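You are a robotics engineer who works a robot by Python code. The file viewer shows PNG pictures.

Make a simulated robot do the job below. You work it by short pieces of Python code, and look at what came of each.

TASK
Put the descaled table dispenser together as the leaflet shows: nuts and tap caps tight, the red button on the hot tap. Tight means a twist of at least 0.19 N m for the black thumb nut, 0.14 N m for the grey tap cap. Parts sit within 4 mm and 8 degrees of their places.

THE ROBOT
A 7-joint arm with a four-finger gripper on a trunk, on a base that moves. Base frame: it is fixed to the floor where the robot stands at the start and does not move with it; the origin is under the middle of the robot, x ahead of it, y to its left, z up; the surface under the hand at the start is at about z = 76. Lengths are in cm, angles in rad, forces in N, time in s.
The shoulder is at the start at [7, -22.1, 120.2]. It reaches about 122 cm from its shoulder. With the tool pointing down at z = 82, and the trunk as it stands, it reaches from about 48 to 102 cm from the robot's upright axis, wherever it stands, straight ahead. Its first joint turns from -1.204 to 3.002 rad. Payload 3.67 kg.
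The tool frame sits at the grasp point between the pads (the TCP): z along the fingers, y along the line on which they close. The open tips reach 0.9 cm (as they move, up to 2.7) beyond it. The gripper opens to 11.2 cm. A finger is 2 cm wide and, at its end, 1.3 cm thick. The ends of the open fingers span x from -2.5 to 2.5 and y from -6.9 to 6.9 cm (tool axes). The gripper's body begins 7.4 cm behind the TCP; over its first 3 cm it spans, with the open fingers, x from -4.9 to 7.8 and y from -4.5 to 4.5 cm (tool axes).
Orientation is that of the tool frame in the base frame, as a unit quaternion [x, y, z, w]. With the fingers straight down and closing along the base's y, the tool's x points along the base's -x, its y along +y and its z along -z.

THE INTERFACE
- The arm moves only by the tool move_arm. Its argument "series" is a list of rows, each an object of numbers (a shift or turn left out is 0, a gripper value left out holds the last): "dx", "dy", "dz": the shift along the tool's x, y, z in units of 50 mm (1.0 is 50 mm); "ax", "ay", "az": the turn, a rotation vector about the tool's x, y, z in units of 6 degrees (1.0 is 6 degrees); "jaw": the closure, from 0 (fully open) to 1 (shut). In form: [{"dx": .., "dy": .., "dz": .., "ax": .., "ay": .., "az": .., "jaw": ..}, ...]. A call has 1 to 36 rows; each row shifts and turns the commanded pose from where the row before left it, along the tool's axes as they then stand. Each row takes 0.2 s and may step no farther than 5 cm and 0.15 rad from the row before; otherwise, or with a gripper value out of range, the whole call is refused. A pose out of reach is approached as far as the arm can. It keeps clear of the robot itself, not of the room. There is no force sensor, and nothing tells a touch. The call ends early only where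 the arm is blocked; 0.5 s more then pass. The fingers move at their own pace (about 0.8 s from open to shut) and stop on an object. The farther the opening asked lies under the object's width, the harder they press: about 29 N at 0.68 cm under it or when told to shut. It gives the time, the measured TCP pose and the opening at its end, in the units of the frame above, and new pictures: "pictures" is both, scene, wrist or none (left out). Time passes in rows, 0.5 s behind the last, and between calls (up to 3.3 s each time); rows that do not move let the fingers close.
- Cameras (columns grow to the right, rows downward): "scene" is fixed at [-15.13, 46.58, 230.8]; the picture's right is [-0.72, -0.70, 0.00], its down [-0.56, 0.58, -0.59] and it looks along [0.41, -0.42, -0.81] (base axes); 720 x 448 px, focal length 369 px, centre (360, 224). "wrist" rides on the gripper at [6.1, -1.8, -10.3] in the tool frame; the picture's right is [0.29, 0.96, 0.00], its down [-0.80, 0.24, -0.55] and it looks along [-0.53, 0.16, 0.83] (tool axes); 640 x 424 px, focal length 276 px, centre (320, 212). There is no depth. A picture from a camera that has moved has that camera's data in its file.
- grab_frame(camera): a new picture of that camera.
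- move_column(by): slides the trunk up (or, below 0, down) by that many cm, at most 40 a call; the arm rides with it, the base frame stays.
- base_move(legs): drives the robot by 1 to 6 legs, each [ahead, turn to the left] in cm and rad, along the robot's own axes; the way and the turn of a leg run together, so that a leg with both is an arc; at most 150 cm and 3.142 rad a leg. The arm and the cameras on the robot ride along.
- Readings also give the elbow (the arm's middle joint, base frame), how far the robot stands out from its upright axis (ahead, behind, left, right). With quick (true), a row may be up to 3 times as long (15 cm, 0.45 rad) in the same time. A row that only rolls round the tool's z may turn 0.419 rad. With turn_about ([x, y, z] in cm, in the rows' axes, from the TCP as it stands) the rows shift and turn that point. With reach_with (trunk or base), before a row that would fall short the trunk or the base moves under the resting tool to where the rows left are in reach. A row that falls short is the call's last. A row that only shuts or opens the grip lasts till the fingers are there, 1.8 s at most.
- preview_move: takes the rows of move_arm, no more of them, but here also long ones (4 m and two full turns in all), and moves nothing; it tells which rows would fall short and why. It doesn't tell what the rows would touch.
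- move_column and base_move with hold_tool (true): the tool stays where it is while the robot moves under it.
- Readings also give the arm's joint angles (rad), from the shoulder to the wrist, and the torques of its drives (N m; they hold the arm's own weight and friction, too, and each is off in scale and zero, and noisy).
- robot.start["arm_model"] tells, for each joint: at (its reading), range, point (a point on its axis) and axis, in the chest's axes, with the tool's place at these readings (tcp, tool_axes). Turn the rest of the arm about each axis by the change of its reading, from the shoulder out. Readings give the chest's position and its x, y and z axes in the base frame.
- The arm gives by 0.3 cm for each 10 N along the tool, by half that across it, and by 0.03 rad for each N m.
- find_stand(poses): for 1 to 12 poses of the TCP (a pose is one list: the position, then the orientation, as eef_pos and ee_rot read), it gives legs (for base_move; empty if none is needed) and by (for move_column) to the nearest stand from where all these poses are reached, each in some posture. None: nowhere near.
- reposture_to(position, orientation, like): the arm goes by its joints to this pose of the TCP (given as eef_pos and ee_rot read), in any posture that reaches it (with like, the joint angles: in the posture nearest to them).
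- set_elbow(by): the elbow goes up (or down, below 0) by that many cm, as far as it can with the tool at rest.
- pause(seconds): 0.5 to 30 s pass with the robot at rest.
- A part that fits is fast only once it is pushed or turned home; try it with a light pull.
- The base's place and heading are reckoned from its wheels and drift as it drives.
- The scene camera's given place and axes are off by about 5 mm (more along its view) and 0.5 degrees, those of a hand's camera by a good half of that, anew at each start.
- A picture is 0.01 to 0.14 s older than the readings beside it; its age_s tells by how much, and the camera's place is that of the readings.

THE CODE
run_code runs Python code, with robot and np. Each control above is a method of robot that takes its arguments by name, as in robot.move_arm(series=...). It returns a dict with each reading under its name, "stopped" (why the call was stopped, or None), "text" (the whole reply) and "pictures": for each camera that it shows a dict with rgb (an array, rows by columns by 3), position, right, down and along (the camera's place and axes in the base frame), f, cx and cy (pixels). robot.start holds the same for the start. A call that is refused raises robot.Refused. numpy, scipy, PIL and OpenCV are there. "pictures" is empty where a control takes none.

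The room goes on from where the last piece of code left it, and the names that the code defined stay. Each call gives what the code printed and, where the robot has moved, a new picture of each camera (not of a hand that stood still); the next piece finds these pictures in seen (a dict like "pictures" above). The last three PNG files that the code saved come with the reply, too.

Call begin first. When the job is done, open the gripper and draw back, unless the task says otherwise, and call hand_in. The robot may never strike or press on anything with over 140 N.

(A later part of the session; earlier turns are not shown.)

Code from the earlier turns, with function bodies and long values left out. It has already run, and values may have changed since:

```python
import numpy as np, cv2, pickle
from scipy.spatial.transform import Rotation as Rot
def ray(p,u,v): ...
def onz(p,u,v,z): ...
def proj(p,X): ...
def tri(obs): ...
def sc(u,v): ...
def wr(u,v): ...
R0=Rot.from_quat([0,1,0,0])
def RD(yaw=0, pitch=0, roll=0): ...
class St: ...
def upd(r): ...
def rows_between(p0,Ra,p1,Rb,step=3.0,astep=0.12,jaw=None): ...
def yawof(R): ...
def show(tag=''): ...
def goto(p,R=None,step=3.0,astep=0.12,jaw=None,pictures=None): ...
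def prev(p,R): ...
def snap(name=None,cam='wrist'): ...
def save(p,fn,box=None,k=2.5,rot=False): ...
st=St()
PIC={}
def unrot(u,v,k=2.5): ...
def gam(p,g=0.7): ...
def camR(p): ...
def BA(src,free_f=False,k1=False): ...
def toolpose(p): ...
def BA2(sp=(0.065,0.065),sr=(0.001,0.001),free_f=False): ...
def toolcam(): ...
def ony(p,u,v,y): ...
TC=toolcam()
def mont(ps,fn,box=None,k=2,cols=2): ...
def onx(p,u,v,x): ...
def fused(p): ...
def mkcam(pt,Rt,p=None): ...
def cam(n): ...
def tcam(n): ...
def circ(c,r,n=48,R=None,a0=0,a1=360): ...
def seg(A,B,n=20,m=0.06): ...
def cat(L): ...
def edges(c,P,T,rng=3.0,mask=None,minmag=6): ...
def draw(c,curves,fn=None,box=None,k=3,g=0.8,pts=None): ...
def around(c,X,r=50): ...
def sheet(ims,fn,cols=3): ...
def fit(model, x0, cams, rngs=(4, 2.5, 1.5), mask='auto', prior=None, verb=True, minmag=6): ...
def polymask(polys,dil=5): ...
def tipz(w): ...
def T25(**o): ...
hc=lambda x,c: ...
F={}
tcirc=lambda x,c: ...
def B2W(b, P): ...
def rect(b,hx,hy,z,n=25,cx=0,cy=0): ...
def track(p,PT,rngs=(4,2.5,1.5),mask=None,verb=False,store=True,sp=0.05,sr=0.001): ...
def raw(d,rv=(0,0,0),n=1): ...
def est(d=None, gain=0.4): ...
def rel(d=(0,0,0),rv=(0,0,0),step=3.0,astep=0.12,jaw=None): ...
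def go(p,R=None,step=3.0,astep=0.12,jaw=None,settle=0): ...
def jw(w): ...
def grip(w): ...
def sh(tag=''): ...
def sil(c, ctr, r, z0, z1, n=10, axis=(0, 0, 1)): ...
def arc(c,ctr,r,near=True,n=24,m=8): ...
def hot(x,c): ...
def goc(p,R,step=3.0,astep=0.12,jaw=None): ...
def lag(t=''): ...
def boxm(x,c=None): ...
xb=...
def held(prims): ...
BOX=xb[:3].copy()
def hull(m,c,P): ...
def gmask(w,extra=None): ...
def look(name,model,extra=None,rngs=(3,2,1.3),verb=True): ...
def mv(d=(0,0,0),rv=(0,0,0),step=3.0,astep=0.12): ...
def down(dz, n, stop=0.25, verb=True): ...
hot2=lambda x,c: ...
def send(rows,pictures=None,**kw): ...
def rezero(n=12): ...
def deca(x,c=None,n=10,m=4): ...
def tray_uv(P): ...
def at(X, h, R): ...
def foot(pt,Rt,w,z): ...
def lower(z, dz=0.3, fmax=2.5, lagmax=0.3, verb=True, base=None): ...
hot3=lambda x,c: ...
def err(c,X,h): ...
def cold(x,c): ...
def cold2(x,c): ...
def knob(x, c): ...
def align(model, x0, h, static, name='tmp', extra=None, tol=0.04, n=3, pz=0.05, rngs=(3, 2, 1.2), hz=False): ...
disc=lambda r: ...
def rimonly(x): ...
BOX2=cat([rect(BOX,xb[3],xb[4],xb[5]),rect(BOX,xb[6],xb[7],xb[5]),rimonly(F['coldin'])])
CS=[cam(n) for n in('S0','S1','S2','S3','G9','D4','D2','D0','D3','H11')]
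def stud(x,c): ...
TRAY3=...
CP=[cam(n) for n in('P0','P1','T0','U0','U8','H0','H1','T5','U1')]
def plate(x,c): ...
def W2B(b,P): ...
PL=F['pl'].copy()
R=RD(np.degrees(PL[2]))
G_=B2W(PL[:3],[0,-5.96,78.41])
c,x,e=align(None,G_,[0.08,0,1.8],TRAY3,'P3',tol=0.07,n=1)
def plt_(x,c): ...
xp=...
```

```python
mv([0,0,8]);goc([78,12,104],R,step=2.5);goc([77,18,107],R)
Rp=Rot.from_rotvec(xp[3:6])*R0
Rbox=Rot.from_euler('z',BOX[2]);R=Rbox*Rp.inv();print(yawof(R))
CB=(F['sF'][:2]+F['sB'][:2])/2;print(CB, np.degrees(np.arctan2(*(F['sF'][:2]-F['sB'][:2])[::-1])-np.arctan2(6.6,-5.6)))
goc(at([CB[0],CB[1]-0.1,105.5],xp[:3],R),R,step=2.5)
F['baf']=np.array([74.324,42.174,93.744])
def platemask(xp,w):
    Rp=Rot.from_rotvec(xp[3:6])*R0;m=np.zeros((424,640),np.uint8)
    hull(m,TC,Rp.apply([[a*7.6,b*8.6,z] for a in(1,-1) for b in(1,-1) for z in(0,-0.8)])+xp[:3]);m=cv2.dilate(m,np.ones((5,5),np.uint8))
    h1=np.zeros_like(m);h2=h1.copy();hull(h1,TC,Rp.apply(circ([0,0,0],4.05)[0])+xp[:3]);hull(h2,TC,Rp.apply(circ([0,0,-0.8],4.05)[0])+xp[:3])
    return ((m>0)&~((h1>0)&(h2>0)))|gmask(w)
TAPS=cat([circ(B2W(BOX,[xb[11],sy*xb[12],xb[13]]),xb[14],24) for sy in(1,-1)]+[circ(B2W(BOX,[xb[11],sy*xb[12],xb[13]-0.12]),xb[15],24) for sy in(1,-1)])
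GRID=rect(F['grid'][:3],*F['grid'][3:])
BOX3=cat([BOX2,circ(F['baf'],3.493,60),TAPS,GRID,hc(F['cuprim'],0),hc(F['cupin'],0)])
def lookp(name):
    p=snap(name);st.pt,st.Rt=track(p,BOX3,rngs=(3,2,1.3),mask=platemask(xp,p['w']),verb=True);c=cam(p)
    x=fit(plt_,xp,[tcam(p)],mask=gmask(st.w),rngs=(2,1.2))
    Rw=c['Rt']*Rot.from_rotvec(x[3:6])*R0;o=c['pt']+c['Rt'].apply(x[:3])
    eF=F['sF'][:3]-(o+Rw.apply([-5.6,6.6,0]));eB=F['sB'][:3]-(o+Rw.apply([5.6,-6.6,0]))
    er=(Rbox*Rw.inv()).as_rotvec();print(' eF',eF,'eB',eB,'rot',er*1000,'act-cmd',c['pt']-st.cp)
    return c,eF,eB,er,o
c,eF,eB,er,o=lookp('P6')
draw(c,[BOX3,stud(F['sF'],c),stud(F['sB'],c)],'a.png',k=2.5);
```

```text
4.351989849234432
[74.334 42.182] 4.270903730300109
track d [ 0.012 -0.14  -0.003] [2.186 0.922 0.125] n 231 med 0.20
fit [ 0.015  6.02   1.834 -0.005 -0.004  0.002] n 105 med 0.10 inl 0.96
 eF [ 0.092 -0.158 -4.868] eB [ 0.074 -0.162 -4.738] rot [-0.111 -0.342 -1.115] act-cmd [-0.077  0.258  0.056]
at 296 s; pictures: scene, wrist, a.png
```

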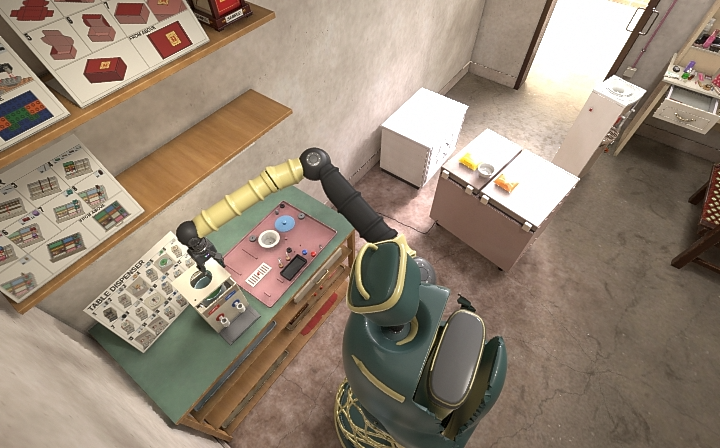

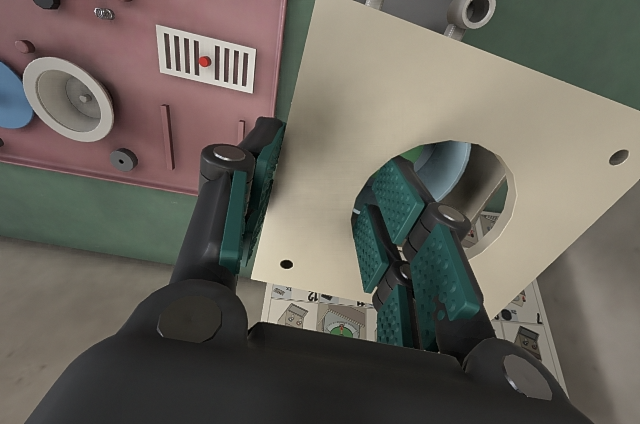

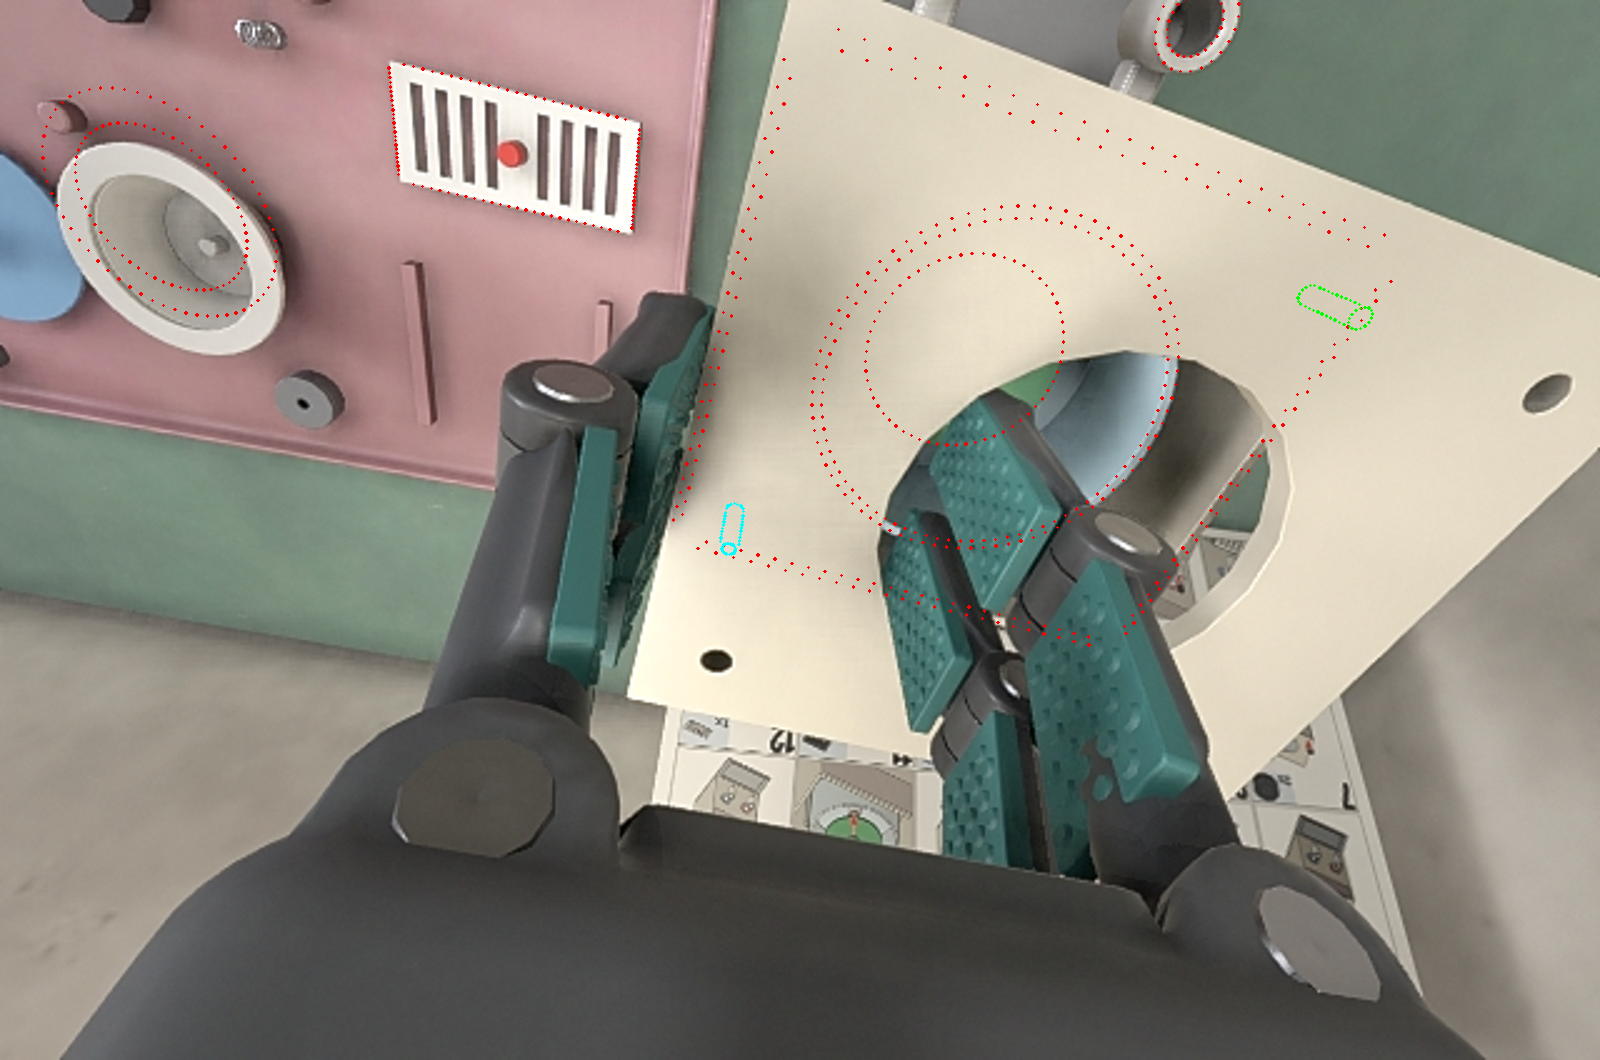

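```python
names=['H0','H1','H2','H4','H5','H11','R0','R1','C0','G5','P0','P6']
sheet([draw(cam(n),[hc(F['cuprim'],0),hc(F['cupin'],0),hc(F['lid'],0)],k=0.8) for n in names],'a.png',3)
for n in ['H5','H11','R0','C0','G5','P1','P6']:
    print(n,end=' ');x=fit(lambda x,c: cat([circ([x[0],x[1],80.41],5.208,60),circ([x[0],x[1],80.42],3.83,60)]),[85.43,5.99] if n[0]=='H' else [87.3,6.5],[cam(n)],rngs=(10,6,3,1.5))
```

```text
H5 fit [85.462  6.061] n 72 med 0.08 inl 0.97
H11 fit [85.469  5.975] n 53 med 0.06 inl 0.96
R0 fit [87.696  6.082] n 84 med 0.16 inl 1.00
C0 fit [87.722  6.067] n 31 med 0.12 inl 0.90
G5 fit [87.665  6.112] n 107 med 0.14 inl 0.99
P1 fit [87.708  6.069] n 37 med 0.14 inl 1.00
P6 fit [87.698  6.154] n 120 med 0.19 inl 0.99
at 296 s; pictures: a.png
```

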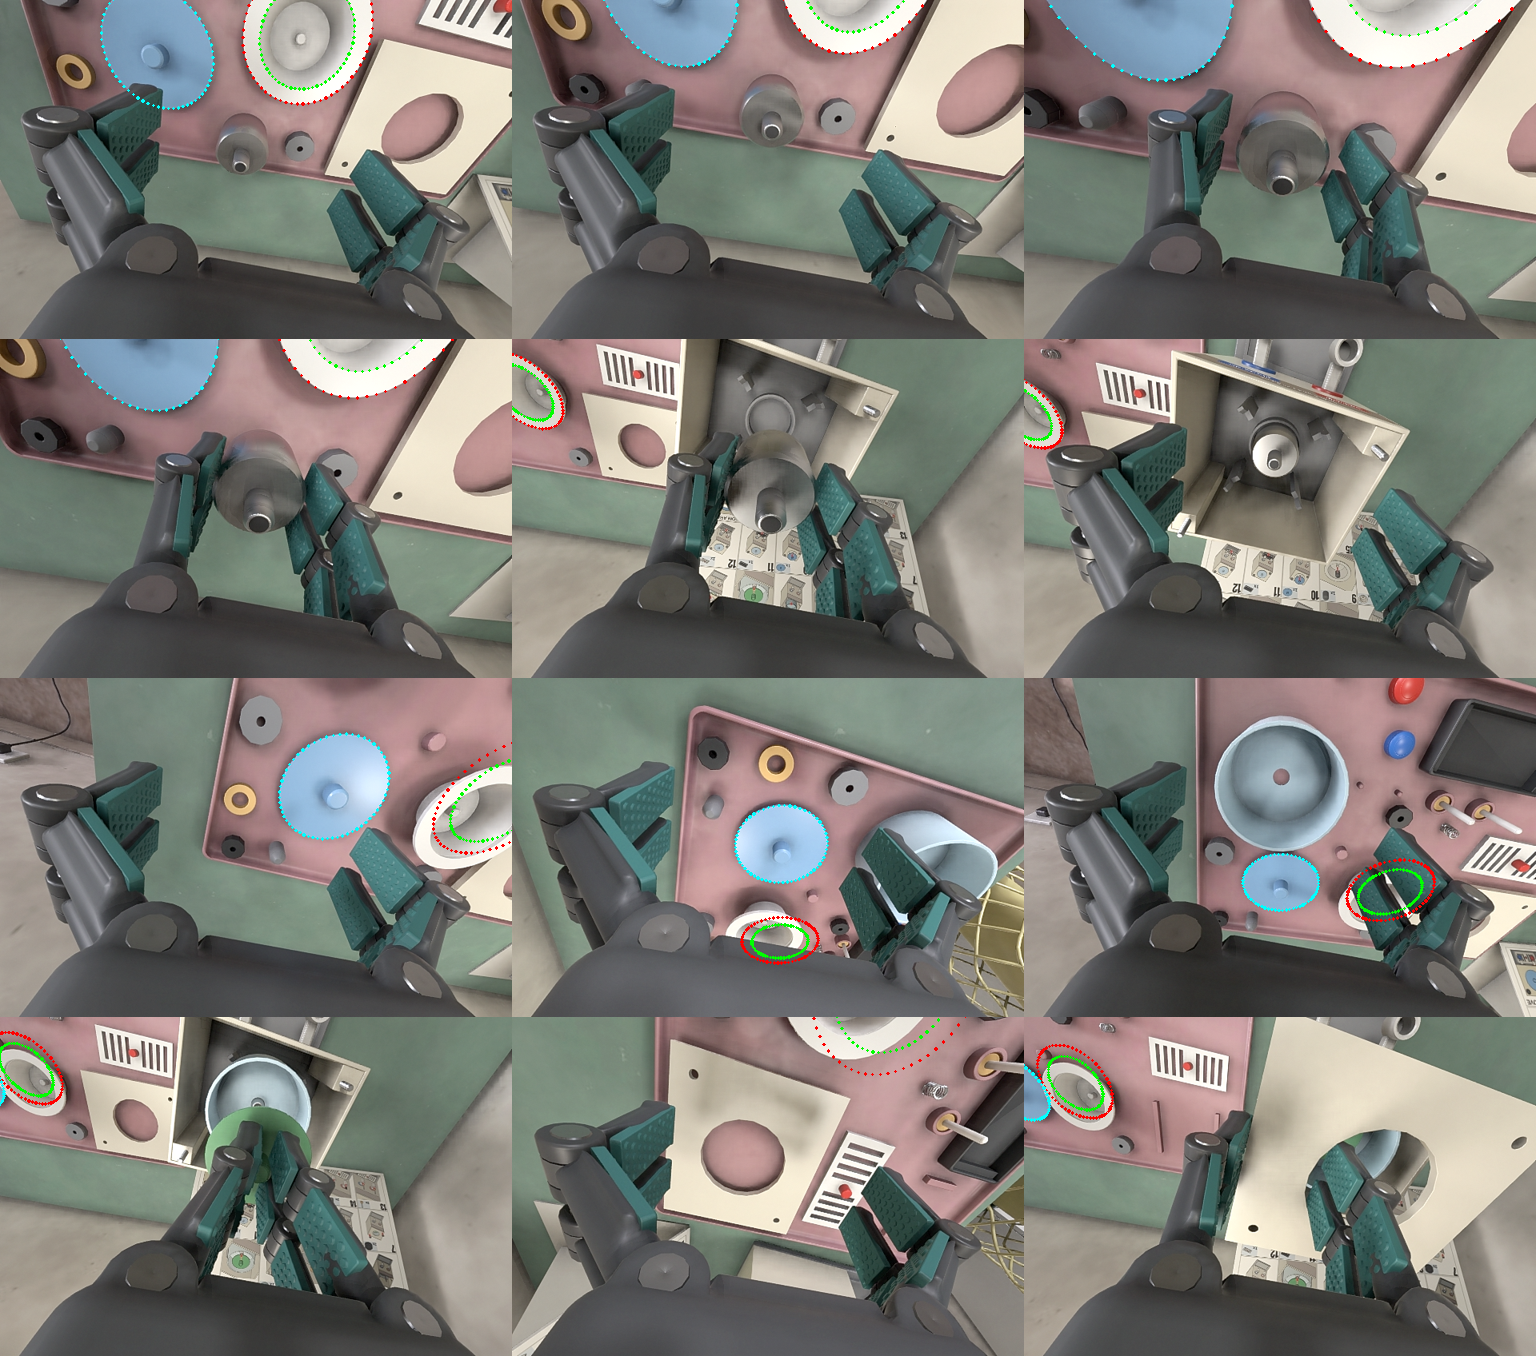

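```python
F['cuprim'][:2]=[87.70,6.08];F['cupin'][:2]=[87.70,6.08]
BOX3=cat([BOX2,circ(F['baf'],3.493,60),TAPS,GRID,hc(F['cuprim'],0),hc(F['cupin'],0)])
mv([0.07,-0.12,-3.5],step=1.5)
for i in range(3):
    c,eF,eB,er,o=lookp('P7');e=(eF+eB)/2
    if np.abs(e[:2]).max()<0.035: break
    mv([e[0]*.9,e[1]*.9,0])
draw(c,[BOX3,stud(F['sF'],c),stud(F['sB'],c)],'a.png',k=2.5);
sheet([draw(c,[stud(F[k],c)],box=around(c,F[k][:3],24),k=12) for k in('sF','sB')],'b.png',2)
```

```text
track d [0.095 0.017 0.074] [ 0.093 -0.991  0.346] n 260 med 0.13
fit [ 0.016  6.02   1.836 -0.005 -0.004  0.002] n 105 med 0.10 inl 0.96
 eF [-0.018 -0.038 -1.198] eB [-0.022 -0.028 -1.095] rot [ 0.705  1.092 -0.043] act-cmd [-0.05   0.253 -0.092]
at 297 s; pictures: scene, wrist, a.png, b.png
```

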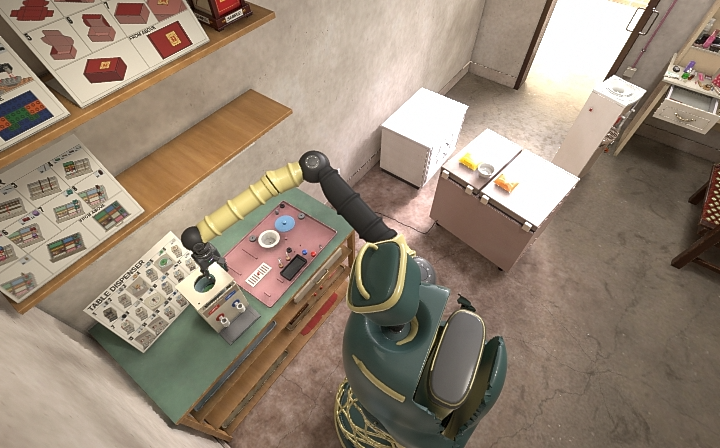

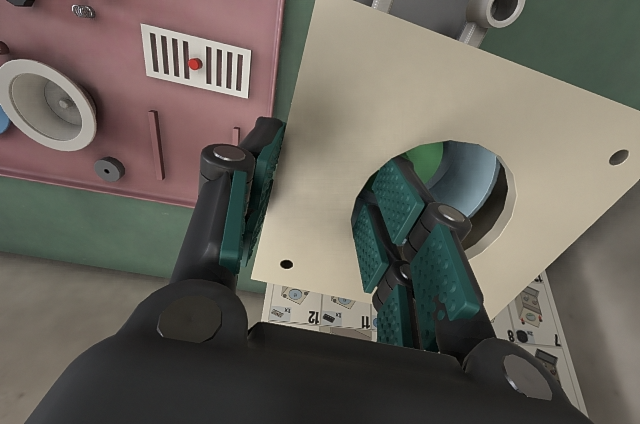

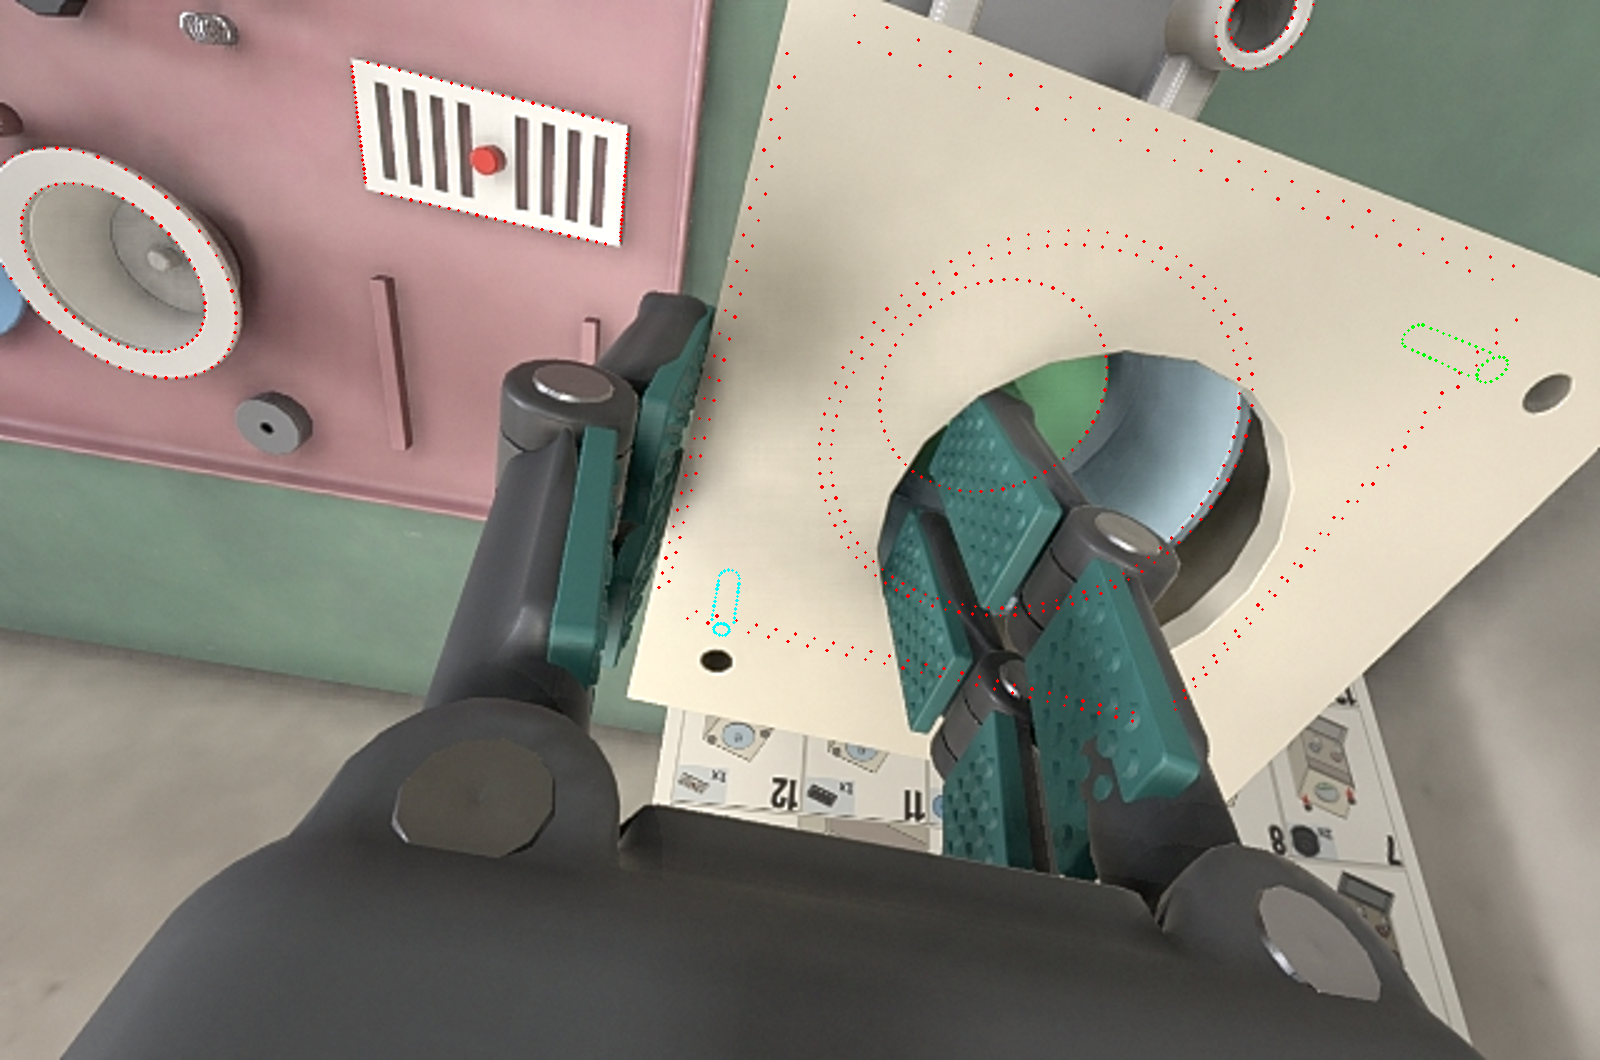

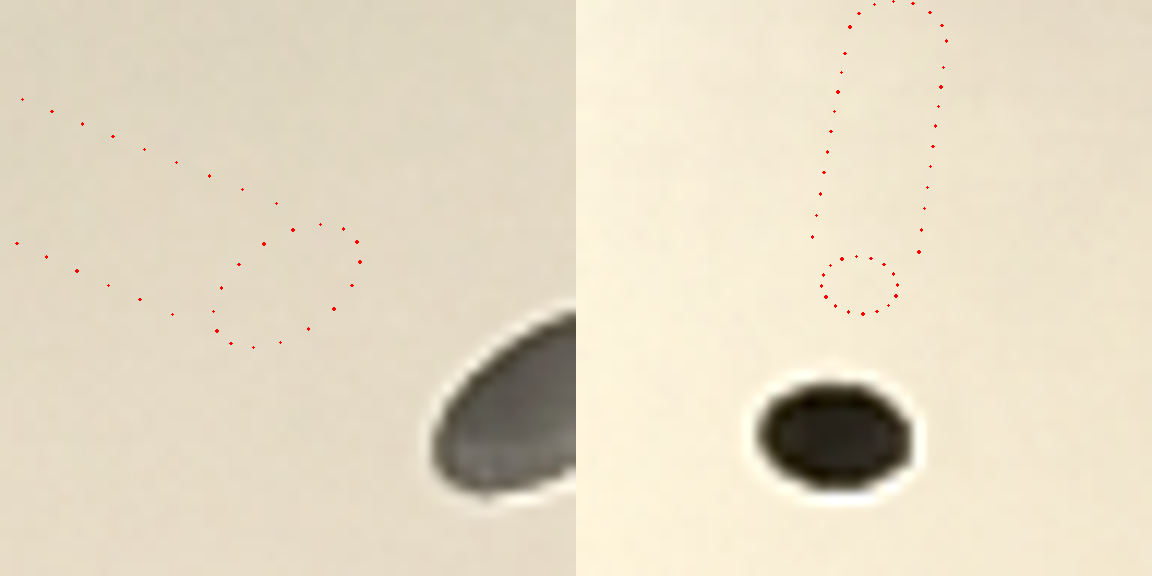

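```python
mv([-0.01,-0.03,0]);print(st.cp)
hit=lower(102.6,0.12,fmax=2.2)
c,eF,eB,er,o=lookp('P8');print('plate top',o)
sheet([draw(c,[stud(F[k],c)],box=around(c,F[k][:3],24),k=12) for k in('sF','sB')],'b.png',2)
```

```text
[ 74.872  35.942 103.864]
free 103.74/-0.04/0.0 103.62/-0.05/0.4 103.50/-0.07/-0.5 103.38/-0.26/0.0 103.26/-0.00/0.5 103.14/-0.13/0.3 103.02/0.04/0.2 102.90/0.04/-0.1 102.78/-0.11/-0.2 102.66/-0.03/0.6 102.60/-0.02/-0.7 lag [ 0.028  0.258 -0.02 ]
track d [-0.011 -0.059  0.01 ] [-0.319 -0.581  0.007] n 238 med 0.14
fit [ 0.014  6.022  1.835 -0.005 -0.003  0.002] n 107 med 0.11 inl 0.95
 eF [-0.082  0.01  -0.026] eB [-0.093  0.013  0.099] rot [ 0.744 -0.754 -0.599] act-cmd [ 0.03   0.236 -0.013]
plate top [ 74.421  42.17  100.718]
at 303 s; pictures: scene, wrist, b.png
```

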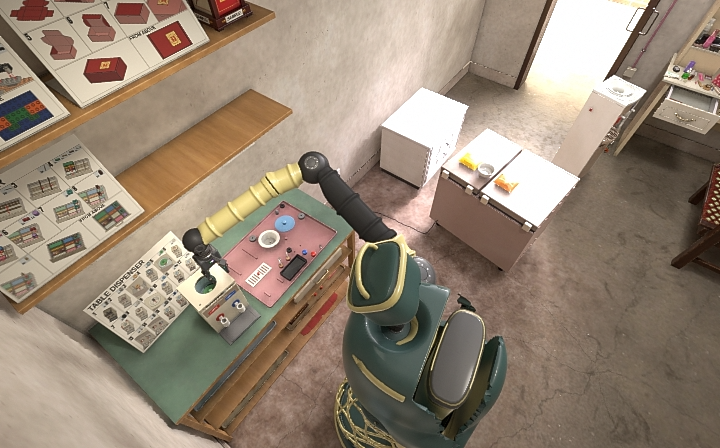

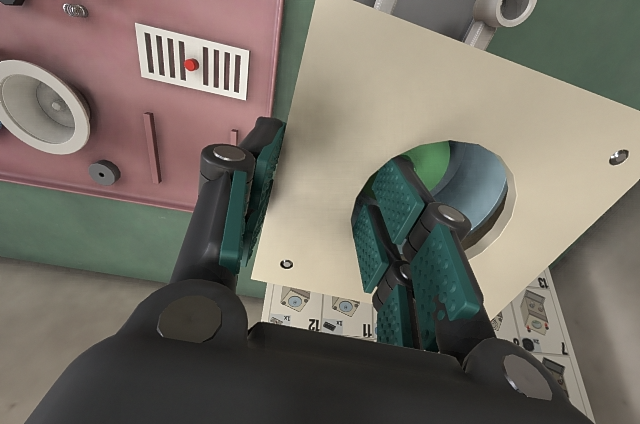

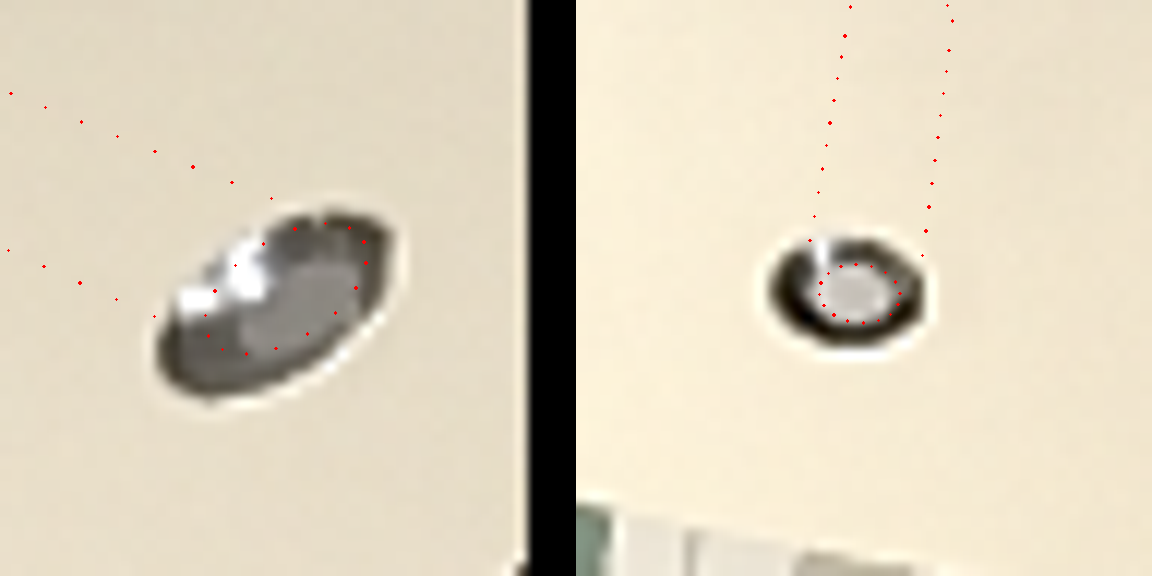

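```python
mv([-0.04,0,0])
hit=lower(100.9,0.15,fmax=2.5)
c,eF,eB,er,o=lookp('P9');print('plate top',o)
if abs(o[2]-99.42)<0.25:
    mv([0,0,0.2]);grip(5.4);grip(6.2);mv([0,0,5],step=1.5);grip(11.2);R=RD(4.25);goc([73,42,109],R)
    BOX4=cat([TAPS,GRID,hc(F['cuprim'],0),hc(F['cupin'],0),circ(F['baf'],3.493,60)])
    c=look('P10',BOX4)
    def plw(x,c=None):
        b=x[:3];z=x[3];return cat([rect(b,7.516,8.527,z,30),circ([b[0],b[1],z],4.223,48)])
    F['plw']=x=fit(plw,[*BOX,99.42],[c])
    draw(c,[plw(x),stud(F['sF'],c),stud(F['sB'],c)],'a.png',k=2.5)
```

```text
CONTACT 102.45/-0.07/0.0 102.30/-0.04/-0.4 102.15/-0.06/-0.5 102.00/-0.07/-0.3 101.85/-0.12/-1.0 101.70/-0.08/-0.1 101.55/-0.20/-1.0 101.40/-0.09/0.4 101.25/0.02/0.4 101.10/0.15/2.1 100.95/0.29/5.3 lag [-0.042  0.328  0.29 ]
track d [ 0.012 -0.08  -0.012] [ 0.296 -0.276 -0.478] n 214 med 0.12
fit [ 0.015  6.023  1.834 -0.006 -0.004  0.002] n 107 med 0.13 inl 0.92
 eF [0.007 0.052 1.287] eB [-0.017  0.042  1.418] rot [-5.223  4.858 -1.656] act-cmd [-0.012  0.19   0.291]
plate top [74.339 42.135 99.402]
track d [ 0.002 -0.039 -0.018] [-1.773 -0.389  0.069] n 222 med 0.11
 actual-cmd [-0.077  0.26  -0.109] [-3.392  0.87   1.841]
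fit [74.31  42.158  0.075 99.358] n 146 med 0.10 inl 0.97
at 314 s; pictures: scene, wrist, a.png
```

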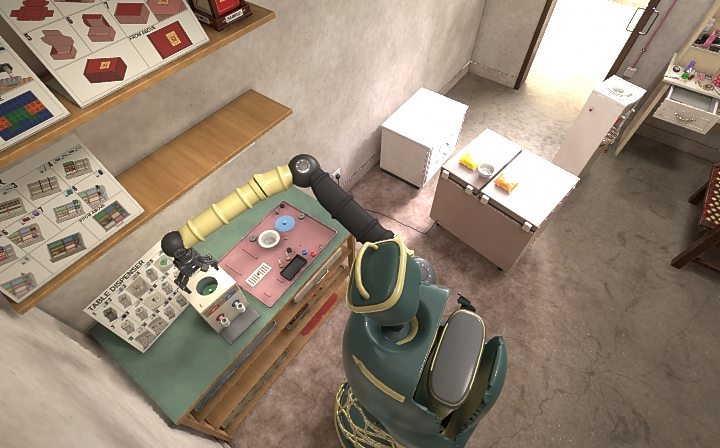

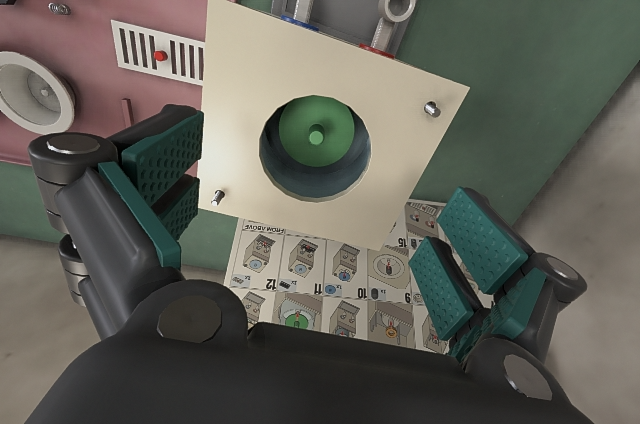

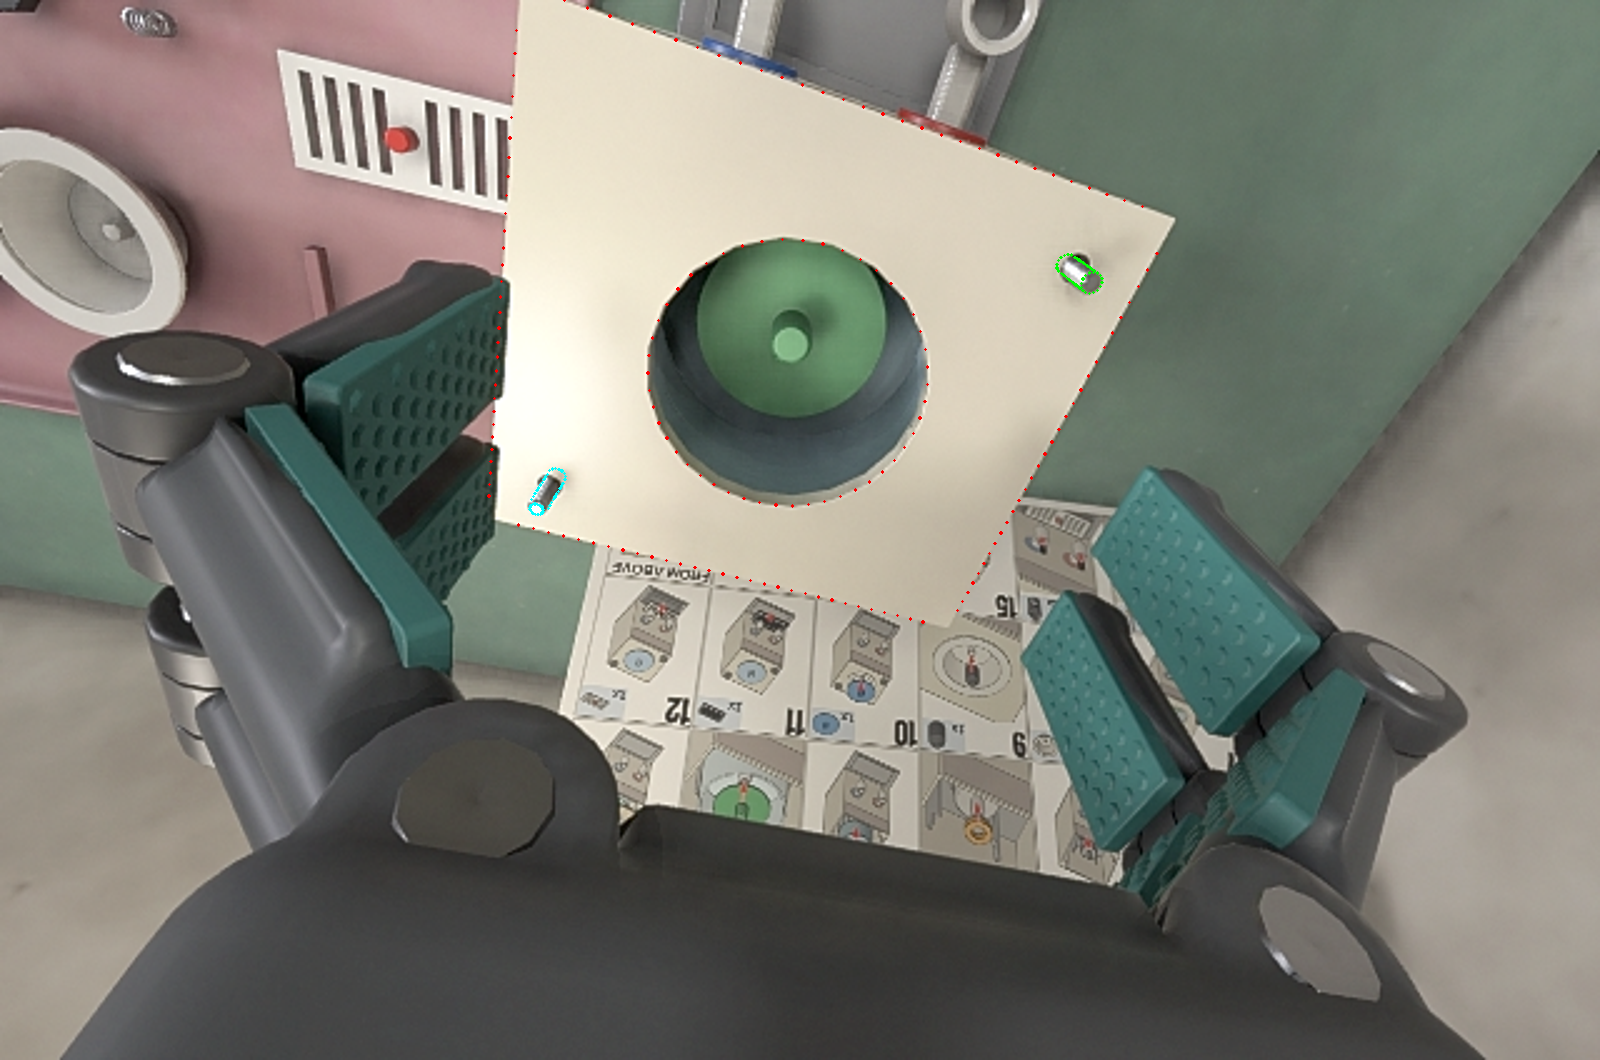

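```python
goc([74,20,108],R);R=RD(9.5);goc([76,3,92],R);goc([76,2.5,88],R)
LID=hc(F['lid'],0);CUP=cat([hc(F['cuprim'],0),hc(F['cupin'],0)])
TRAY4=cat([LID,CUP,GRID,deca(F['capA'],n=12)])
c=look('N0',cat([LID,CUP,GRID]))
def fitpoly(x0,cs,n):
    best=None
    for a in np.arange(4)*2*np.pi/n/4:
        m=lambda x,c=None: cat([deca(x,n=n),circ(x[:3],0.34,16)])
        xx=fit(m,list(x0[:4])+[a],cs,verb=False,rngs=(2.5,1.5,1.2),prior=np.array([1,1,.05,.05,1]))
        sc_=np.mean(np.concatenate([np.minimum(np.abs(((proj(c,m(xx)[0])-e[0])*e[1]).sum(1)[e[2]]),1) for c in cs for e in [edges(c,*m(xx),1.2,gmask(c['w']))]]))
        if best is None or sc_<best[0]: best=(sc_,xx)
    print('poly',best,'vertex at',np.degrees(best[1][4])%(360/n));return best[1]
F['nutA']=fitpoly([77.05,2.53,78.06,1.37],[c,cam('C0'),cam('U1'),cam('U0'),cam('J100')],10)
save(gam(c),'a.png')
draw(c,[deca(F['nutA'])],'b.png',box=around(c,F['nutA'][:3],40),k=10);
```

```text
track d [ 0.017 -0.016 -0.13 ] [ 0.11   0.278 -0.589] n 140 med 0.11
 actual-cmd [-0.156  0.184 -0.033] [-2.079 -2.182 -3.594]
poly (np.float64(0.2925640791621027), array([77.064,  2.546, 78.01 ,  1.353,  0.078])) vertex at 4.493275634990577
at 319 s; pictures: scene, wrist, a.png, b.png
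```

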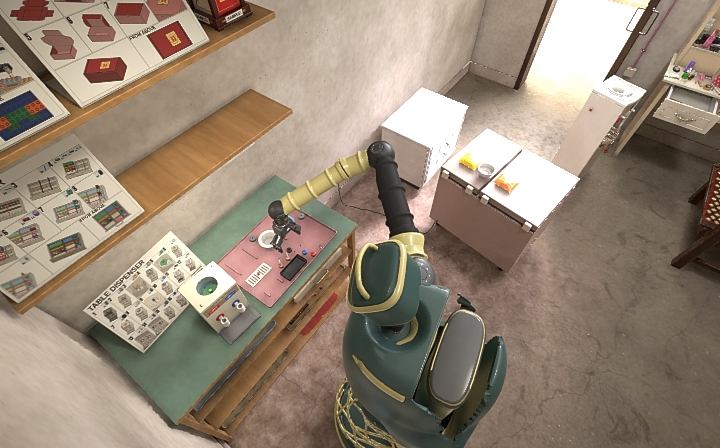

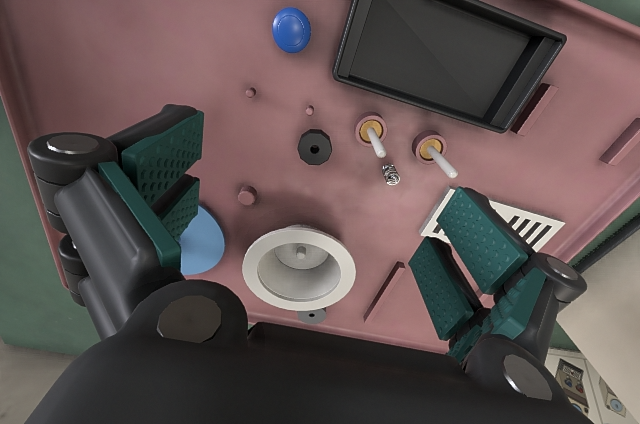

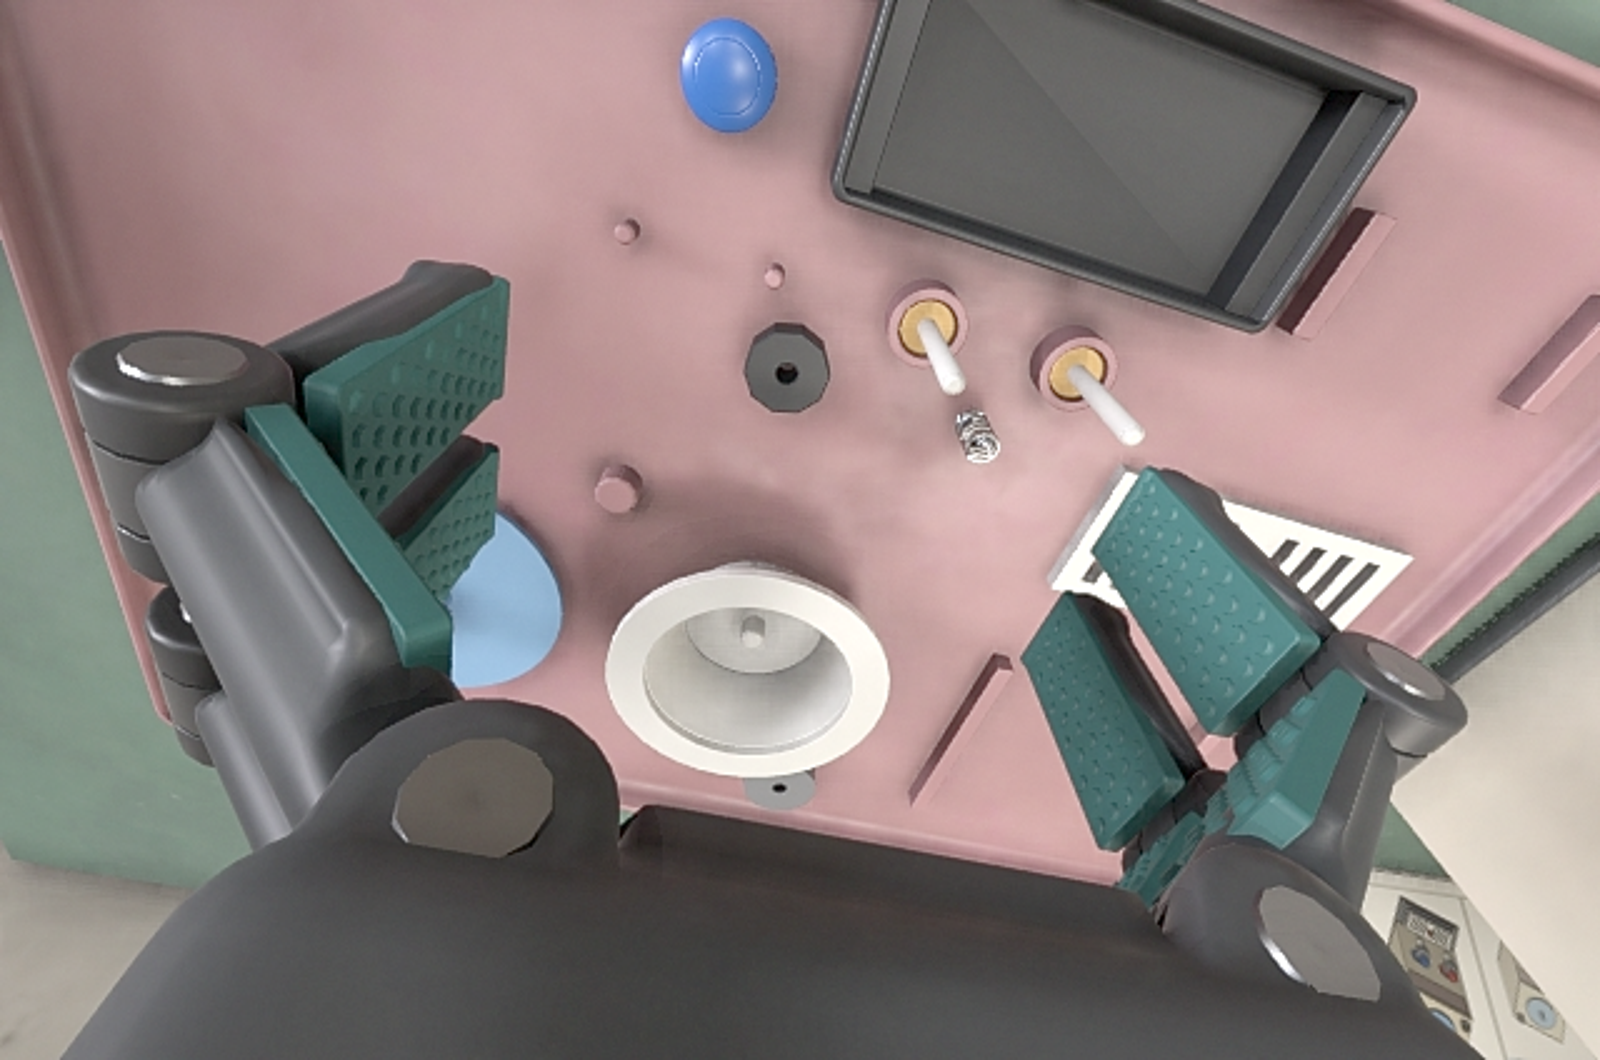

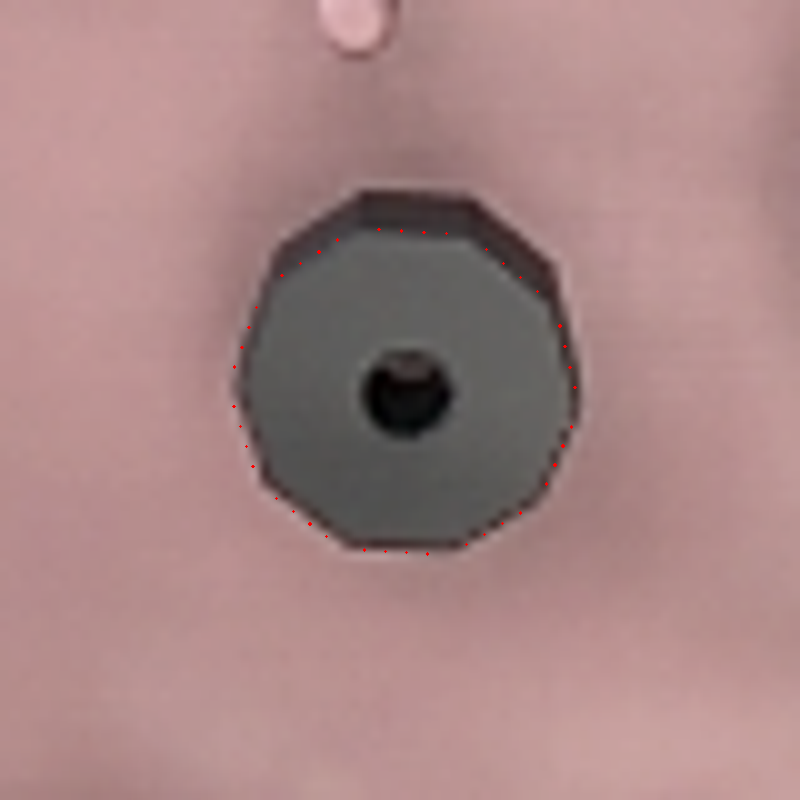

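```python
pg1=T25(N0=(774,277),U0=(860,162),T4=(1150,173),U3=(1010,341),U6=(961,260),U7=(790,53))[0]
pg2=T25(N0=(625,231),U0=(794,37),T4=(1027,179),U3=(1107,367),U6=(853,225),U7=(756,192))[0]
print(pg1,pg2)
cs=[cam(n) for n in('N0','C0','U0','U1','U3','U4','U6','T0','T5','P0','J100','U8','G3')]
def sock(x,c): return cat([circ(x[:3],x[3],24),circ(x[:3],x[4],24),arc(c,[x[0],x[1],76.56],x[3],True,10)])
F['sockA']=fit(sock,[74.02,5.79,77.6,1.15,0.85],cs,rngs=(3,2,1.2));F['sockB']=fit(sock,[73.19,10.74,77.6,1.15,0.85],cs,rngs=(3,2,1.2))
def stem(x,c): return cat([sil(c,x,x[3],77.8,x[2]-0.2,14),arc(c,[x[0],x[1],x[2]-0.05],x[3]*0.85,False,8)])
F['stA']=fit(stem,[74.02,5.79,82.2,0.25],cs,rngs=(2,1.2));F['stB']=fit(stem,[73.19,10.74,82.2,0.25],cs,rngs=(2,1.2))
sheet([draw(c,[sock(F['sockA'],c),stem(F['stA'],c),sock(F['sockB'],c),stem(F['stB'],c)],box=around(c,[73.6,8.2,79],65),k=4) for c in [cs[i] for i in(0,1,5,9,11,12)]],'a.png')
OB={'pg1':(pg1[0],pg1[1],0.3,pg1[2]),'pg2':(pg2[0],pg2[1],0.3,pg2[2]),'peg':(83.79,-0.89,0.7,77.45),'sockA':(*F['sockA'][:2],1.2,77.8),'sockB':(*F['sockB'][:2],1.2,77.8),
'stA':(*F['stA'][:2],0.27,82.25),'stB':(*F['stB'][:2],0.27,82.25),'sprA':(76.38,9.2,0.55,78.6),'sprB':(67.68,-9.58,0.55,78.6),'cup':(87.7,6.08,5.25,80.45),'lid':(91.42,-6.18,5.2,77.55),'lidknob':(91.42,-6.18,1,79.2),
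'capA':(95.65,10.96,1.77,78.05),'capB':(88.92,-15.26,1.77,78.05),'pincap':(99.8,-7.93,0.85,79.2),'red':(66.9,-4.29,1.25,77.9),'blue':(70.78,-2.04,1.25,77.9),'nutB':(101.45,-12.59,1.37,78.05),'nutA':(77.06,2.55,1.37,78.05)}
def clear(X,h,yaw,w,ztip,skip=(),verb=False):
    # least level clearance of fingers and knuckles; X: part centre, h: its place in the tool (x,y)
    R=RD(yaw);o=np.array([X[0],X[1],0])-R.apply([h[0],h[1],0]);out={}
    for k,(x,y,r,zt) in OB.items():
        if k in skip or zt<ztip-0.1: continue
        q=R.inv().apply(np.array([x,y,0])-o);y1=w/2+(2.3 if zt>ztip+3.8 else 1.35);x1=2.8 if zt>ztip+3.8 else 2.5
        dx=max(abs(q[0])-x1,0.5-abs(q[0]),0);dy=max(abs(q[1])-y1,w/2-abs(q[1]),0);out[k]=np.hypot(dx,dy)-r
    C=[o+R.apply([a*2.5,b*(w/2+1.3),0]) for a in(1,-1) for b in(1,-1)];uv=np.array([tray_uv(c_) for c_ in C])
    sl=max(0,77.9-ztip)*0.35 if ztip<78.1 else -9
    out['rim']=min(17.85-sl-np.abs(uv[:,0]).max(),24.5-sl-np.abs(uv[:,1]).max())
    if 'dtray' not in skip and ztip<78.8:
        P=np.array([o+R.apply([a,b*y,0]) for a in np.linspace(-2.5,2.5,6) for b in(1,-1) for y in(w/2,w/2+1.3)])
        q=np.abs([W2B([67.8,7.2,0.163],p_) for p_ in P])-[3.1,6.55];out['dtray']=np.hypot(*np.maximum(q,0).T).min()
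    k=min(out,key=out.get);return round(float(out[k]),2),k
for k in range(-3,8): 
    y=-85.5+36*(k+2);print(y,clear(F['nutA'],[0,0],y,3.0,77.05,('nutA',)))
```

```text
[74.813  1.048 77.205] [75.563 -3.294 77.135]
fit [74.016  5.771 77.682  1.154  0.785] n 714 med 0.18 inl 0.88
fit [73.182 10.696 77.681  1.148  0.783] n 734 med 0.21 inl 0.86
fit [74.019  5.775 82.185  0.298] n 411 med 0.19 inl 0.93
fit [73.185 10.695 82.192  0.293] n 464 med 0.23 inl 0.92
-121.5 (0.06, 'pg1')
-85.5 (-0.3, 'pg1')
-49.5 (-0.12, 'pg1')
-13.5 (-0.3, 'pg1')
22.5 (0.08, 'stA')
58.5 (0.06, 'pg1')
94.5 (-0.3, 'pg1')
130.5 (-0.12, 'pg1')
166.5 (-0.3, 'pg1')
202.5 (0.08, 'stA')
238.5 (0.06, 'pg1')
at 319 s; pictures: a.png
```

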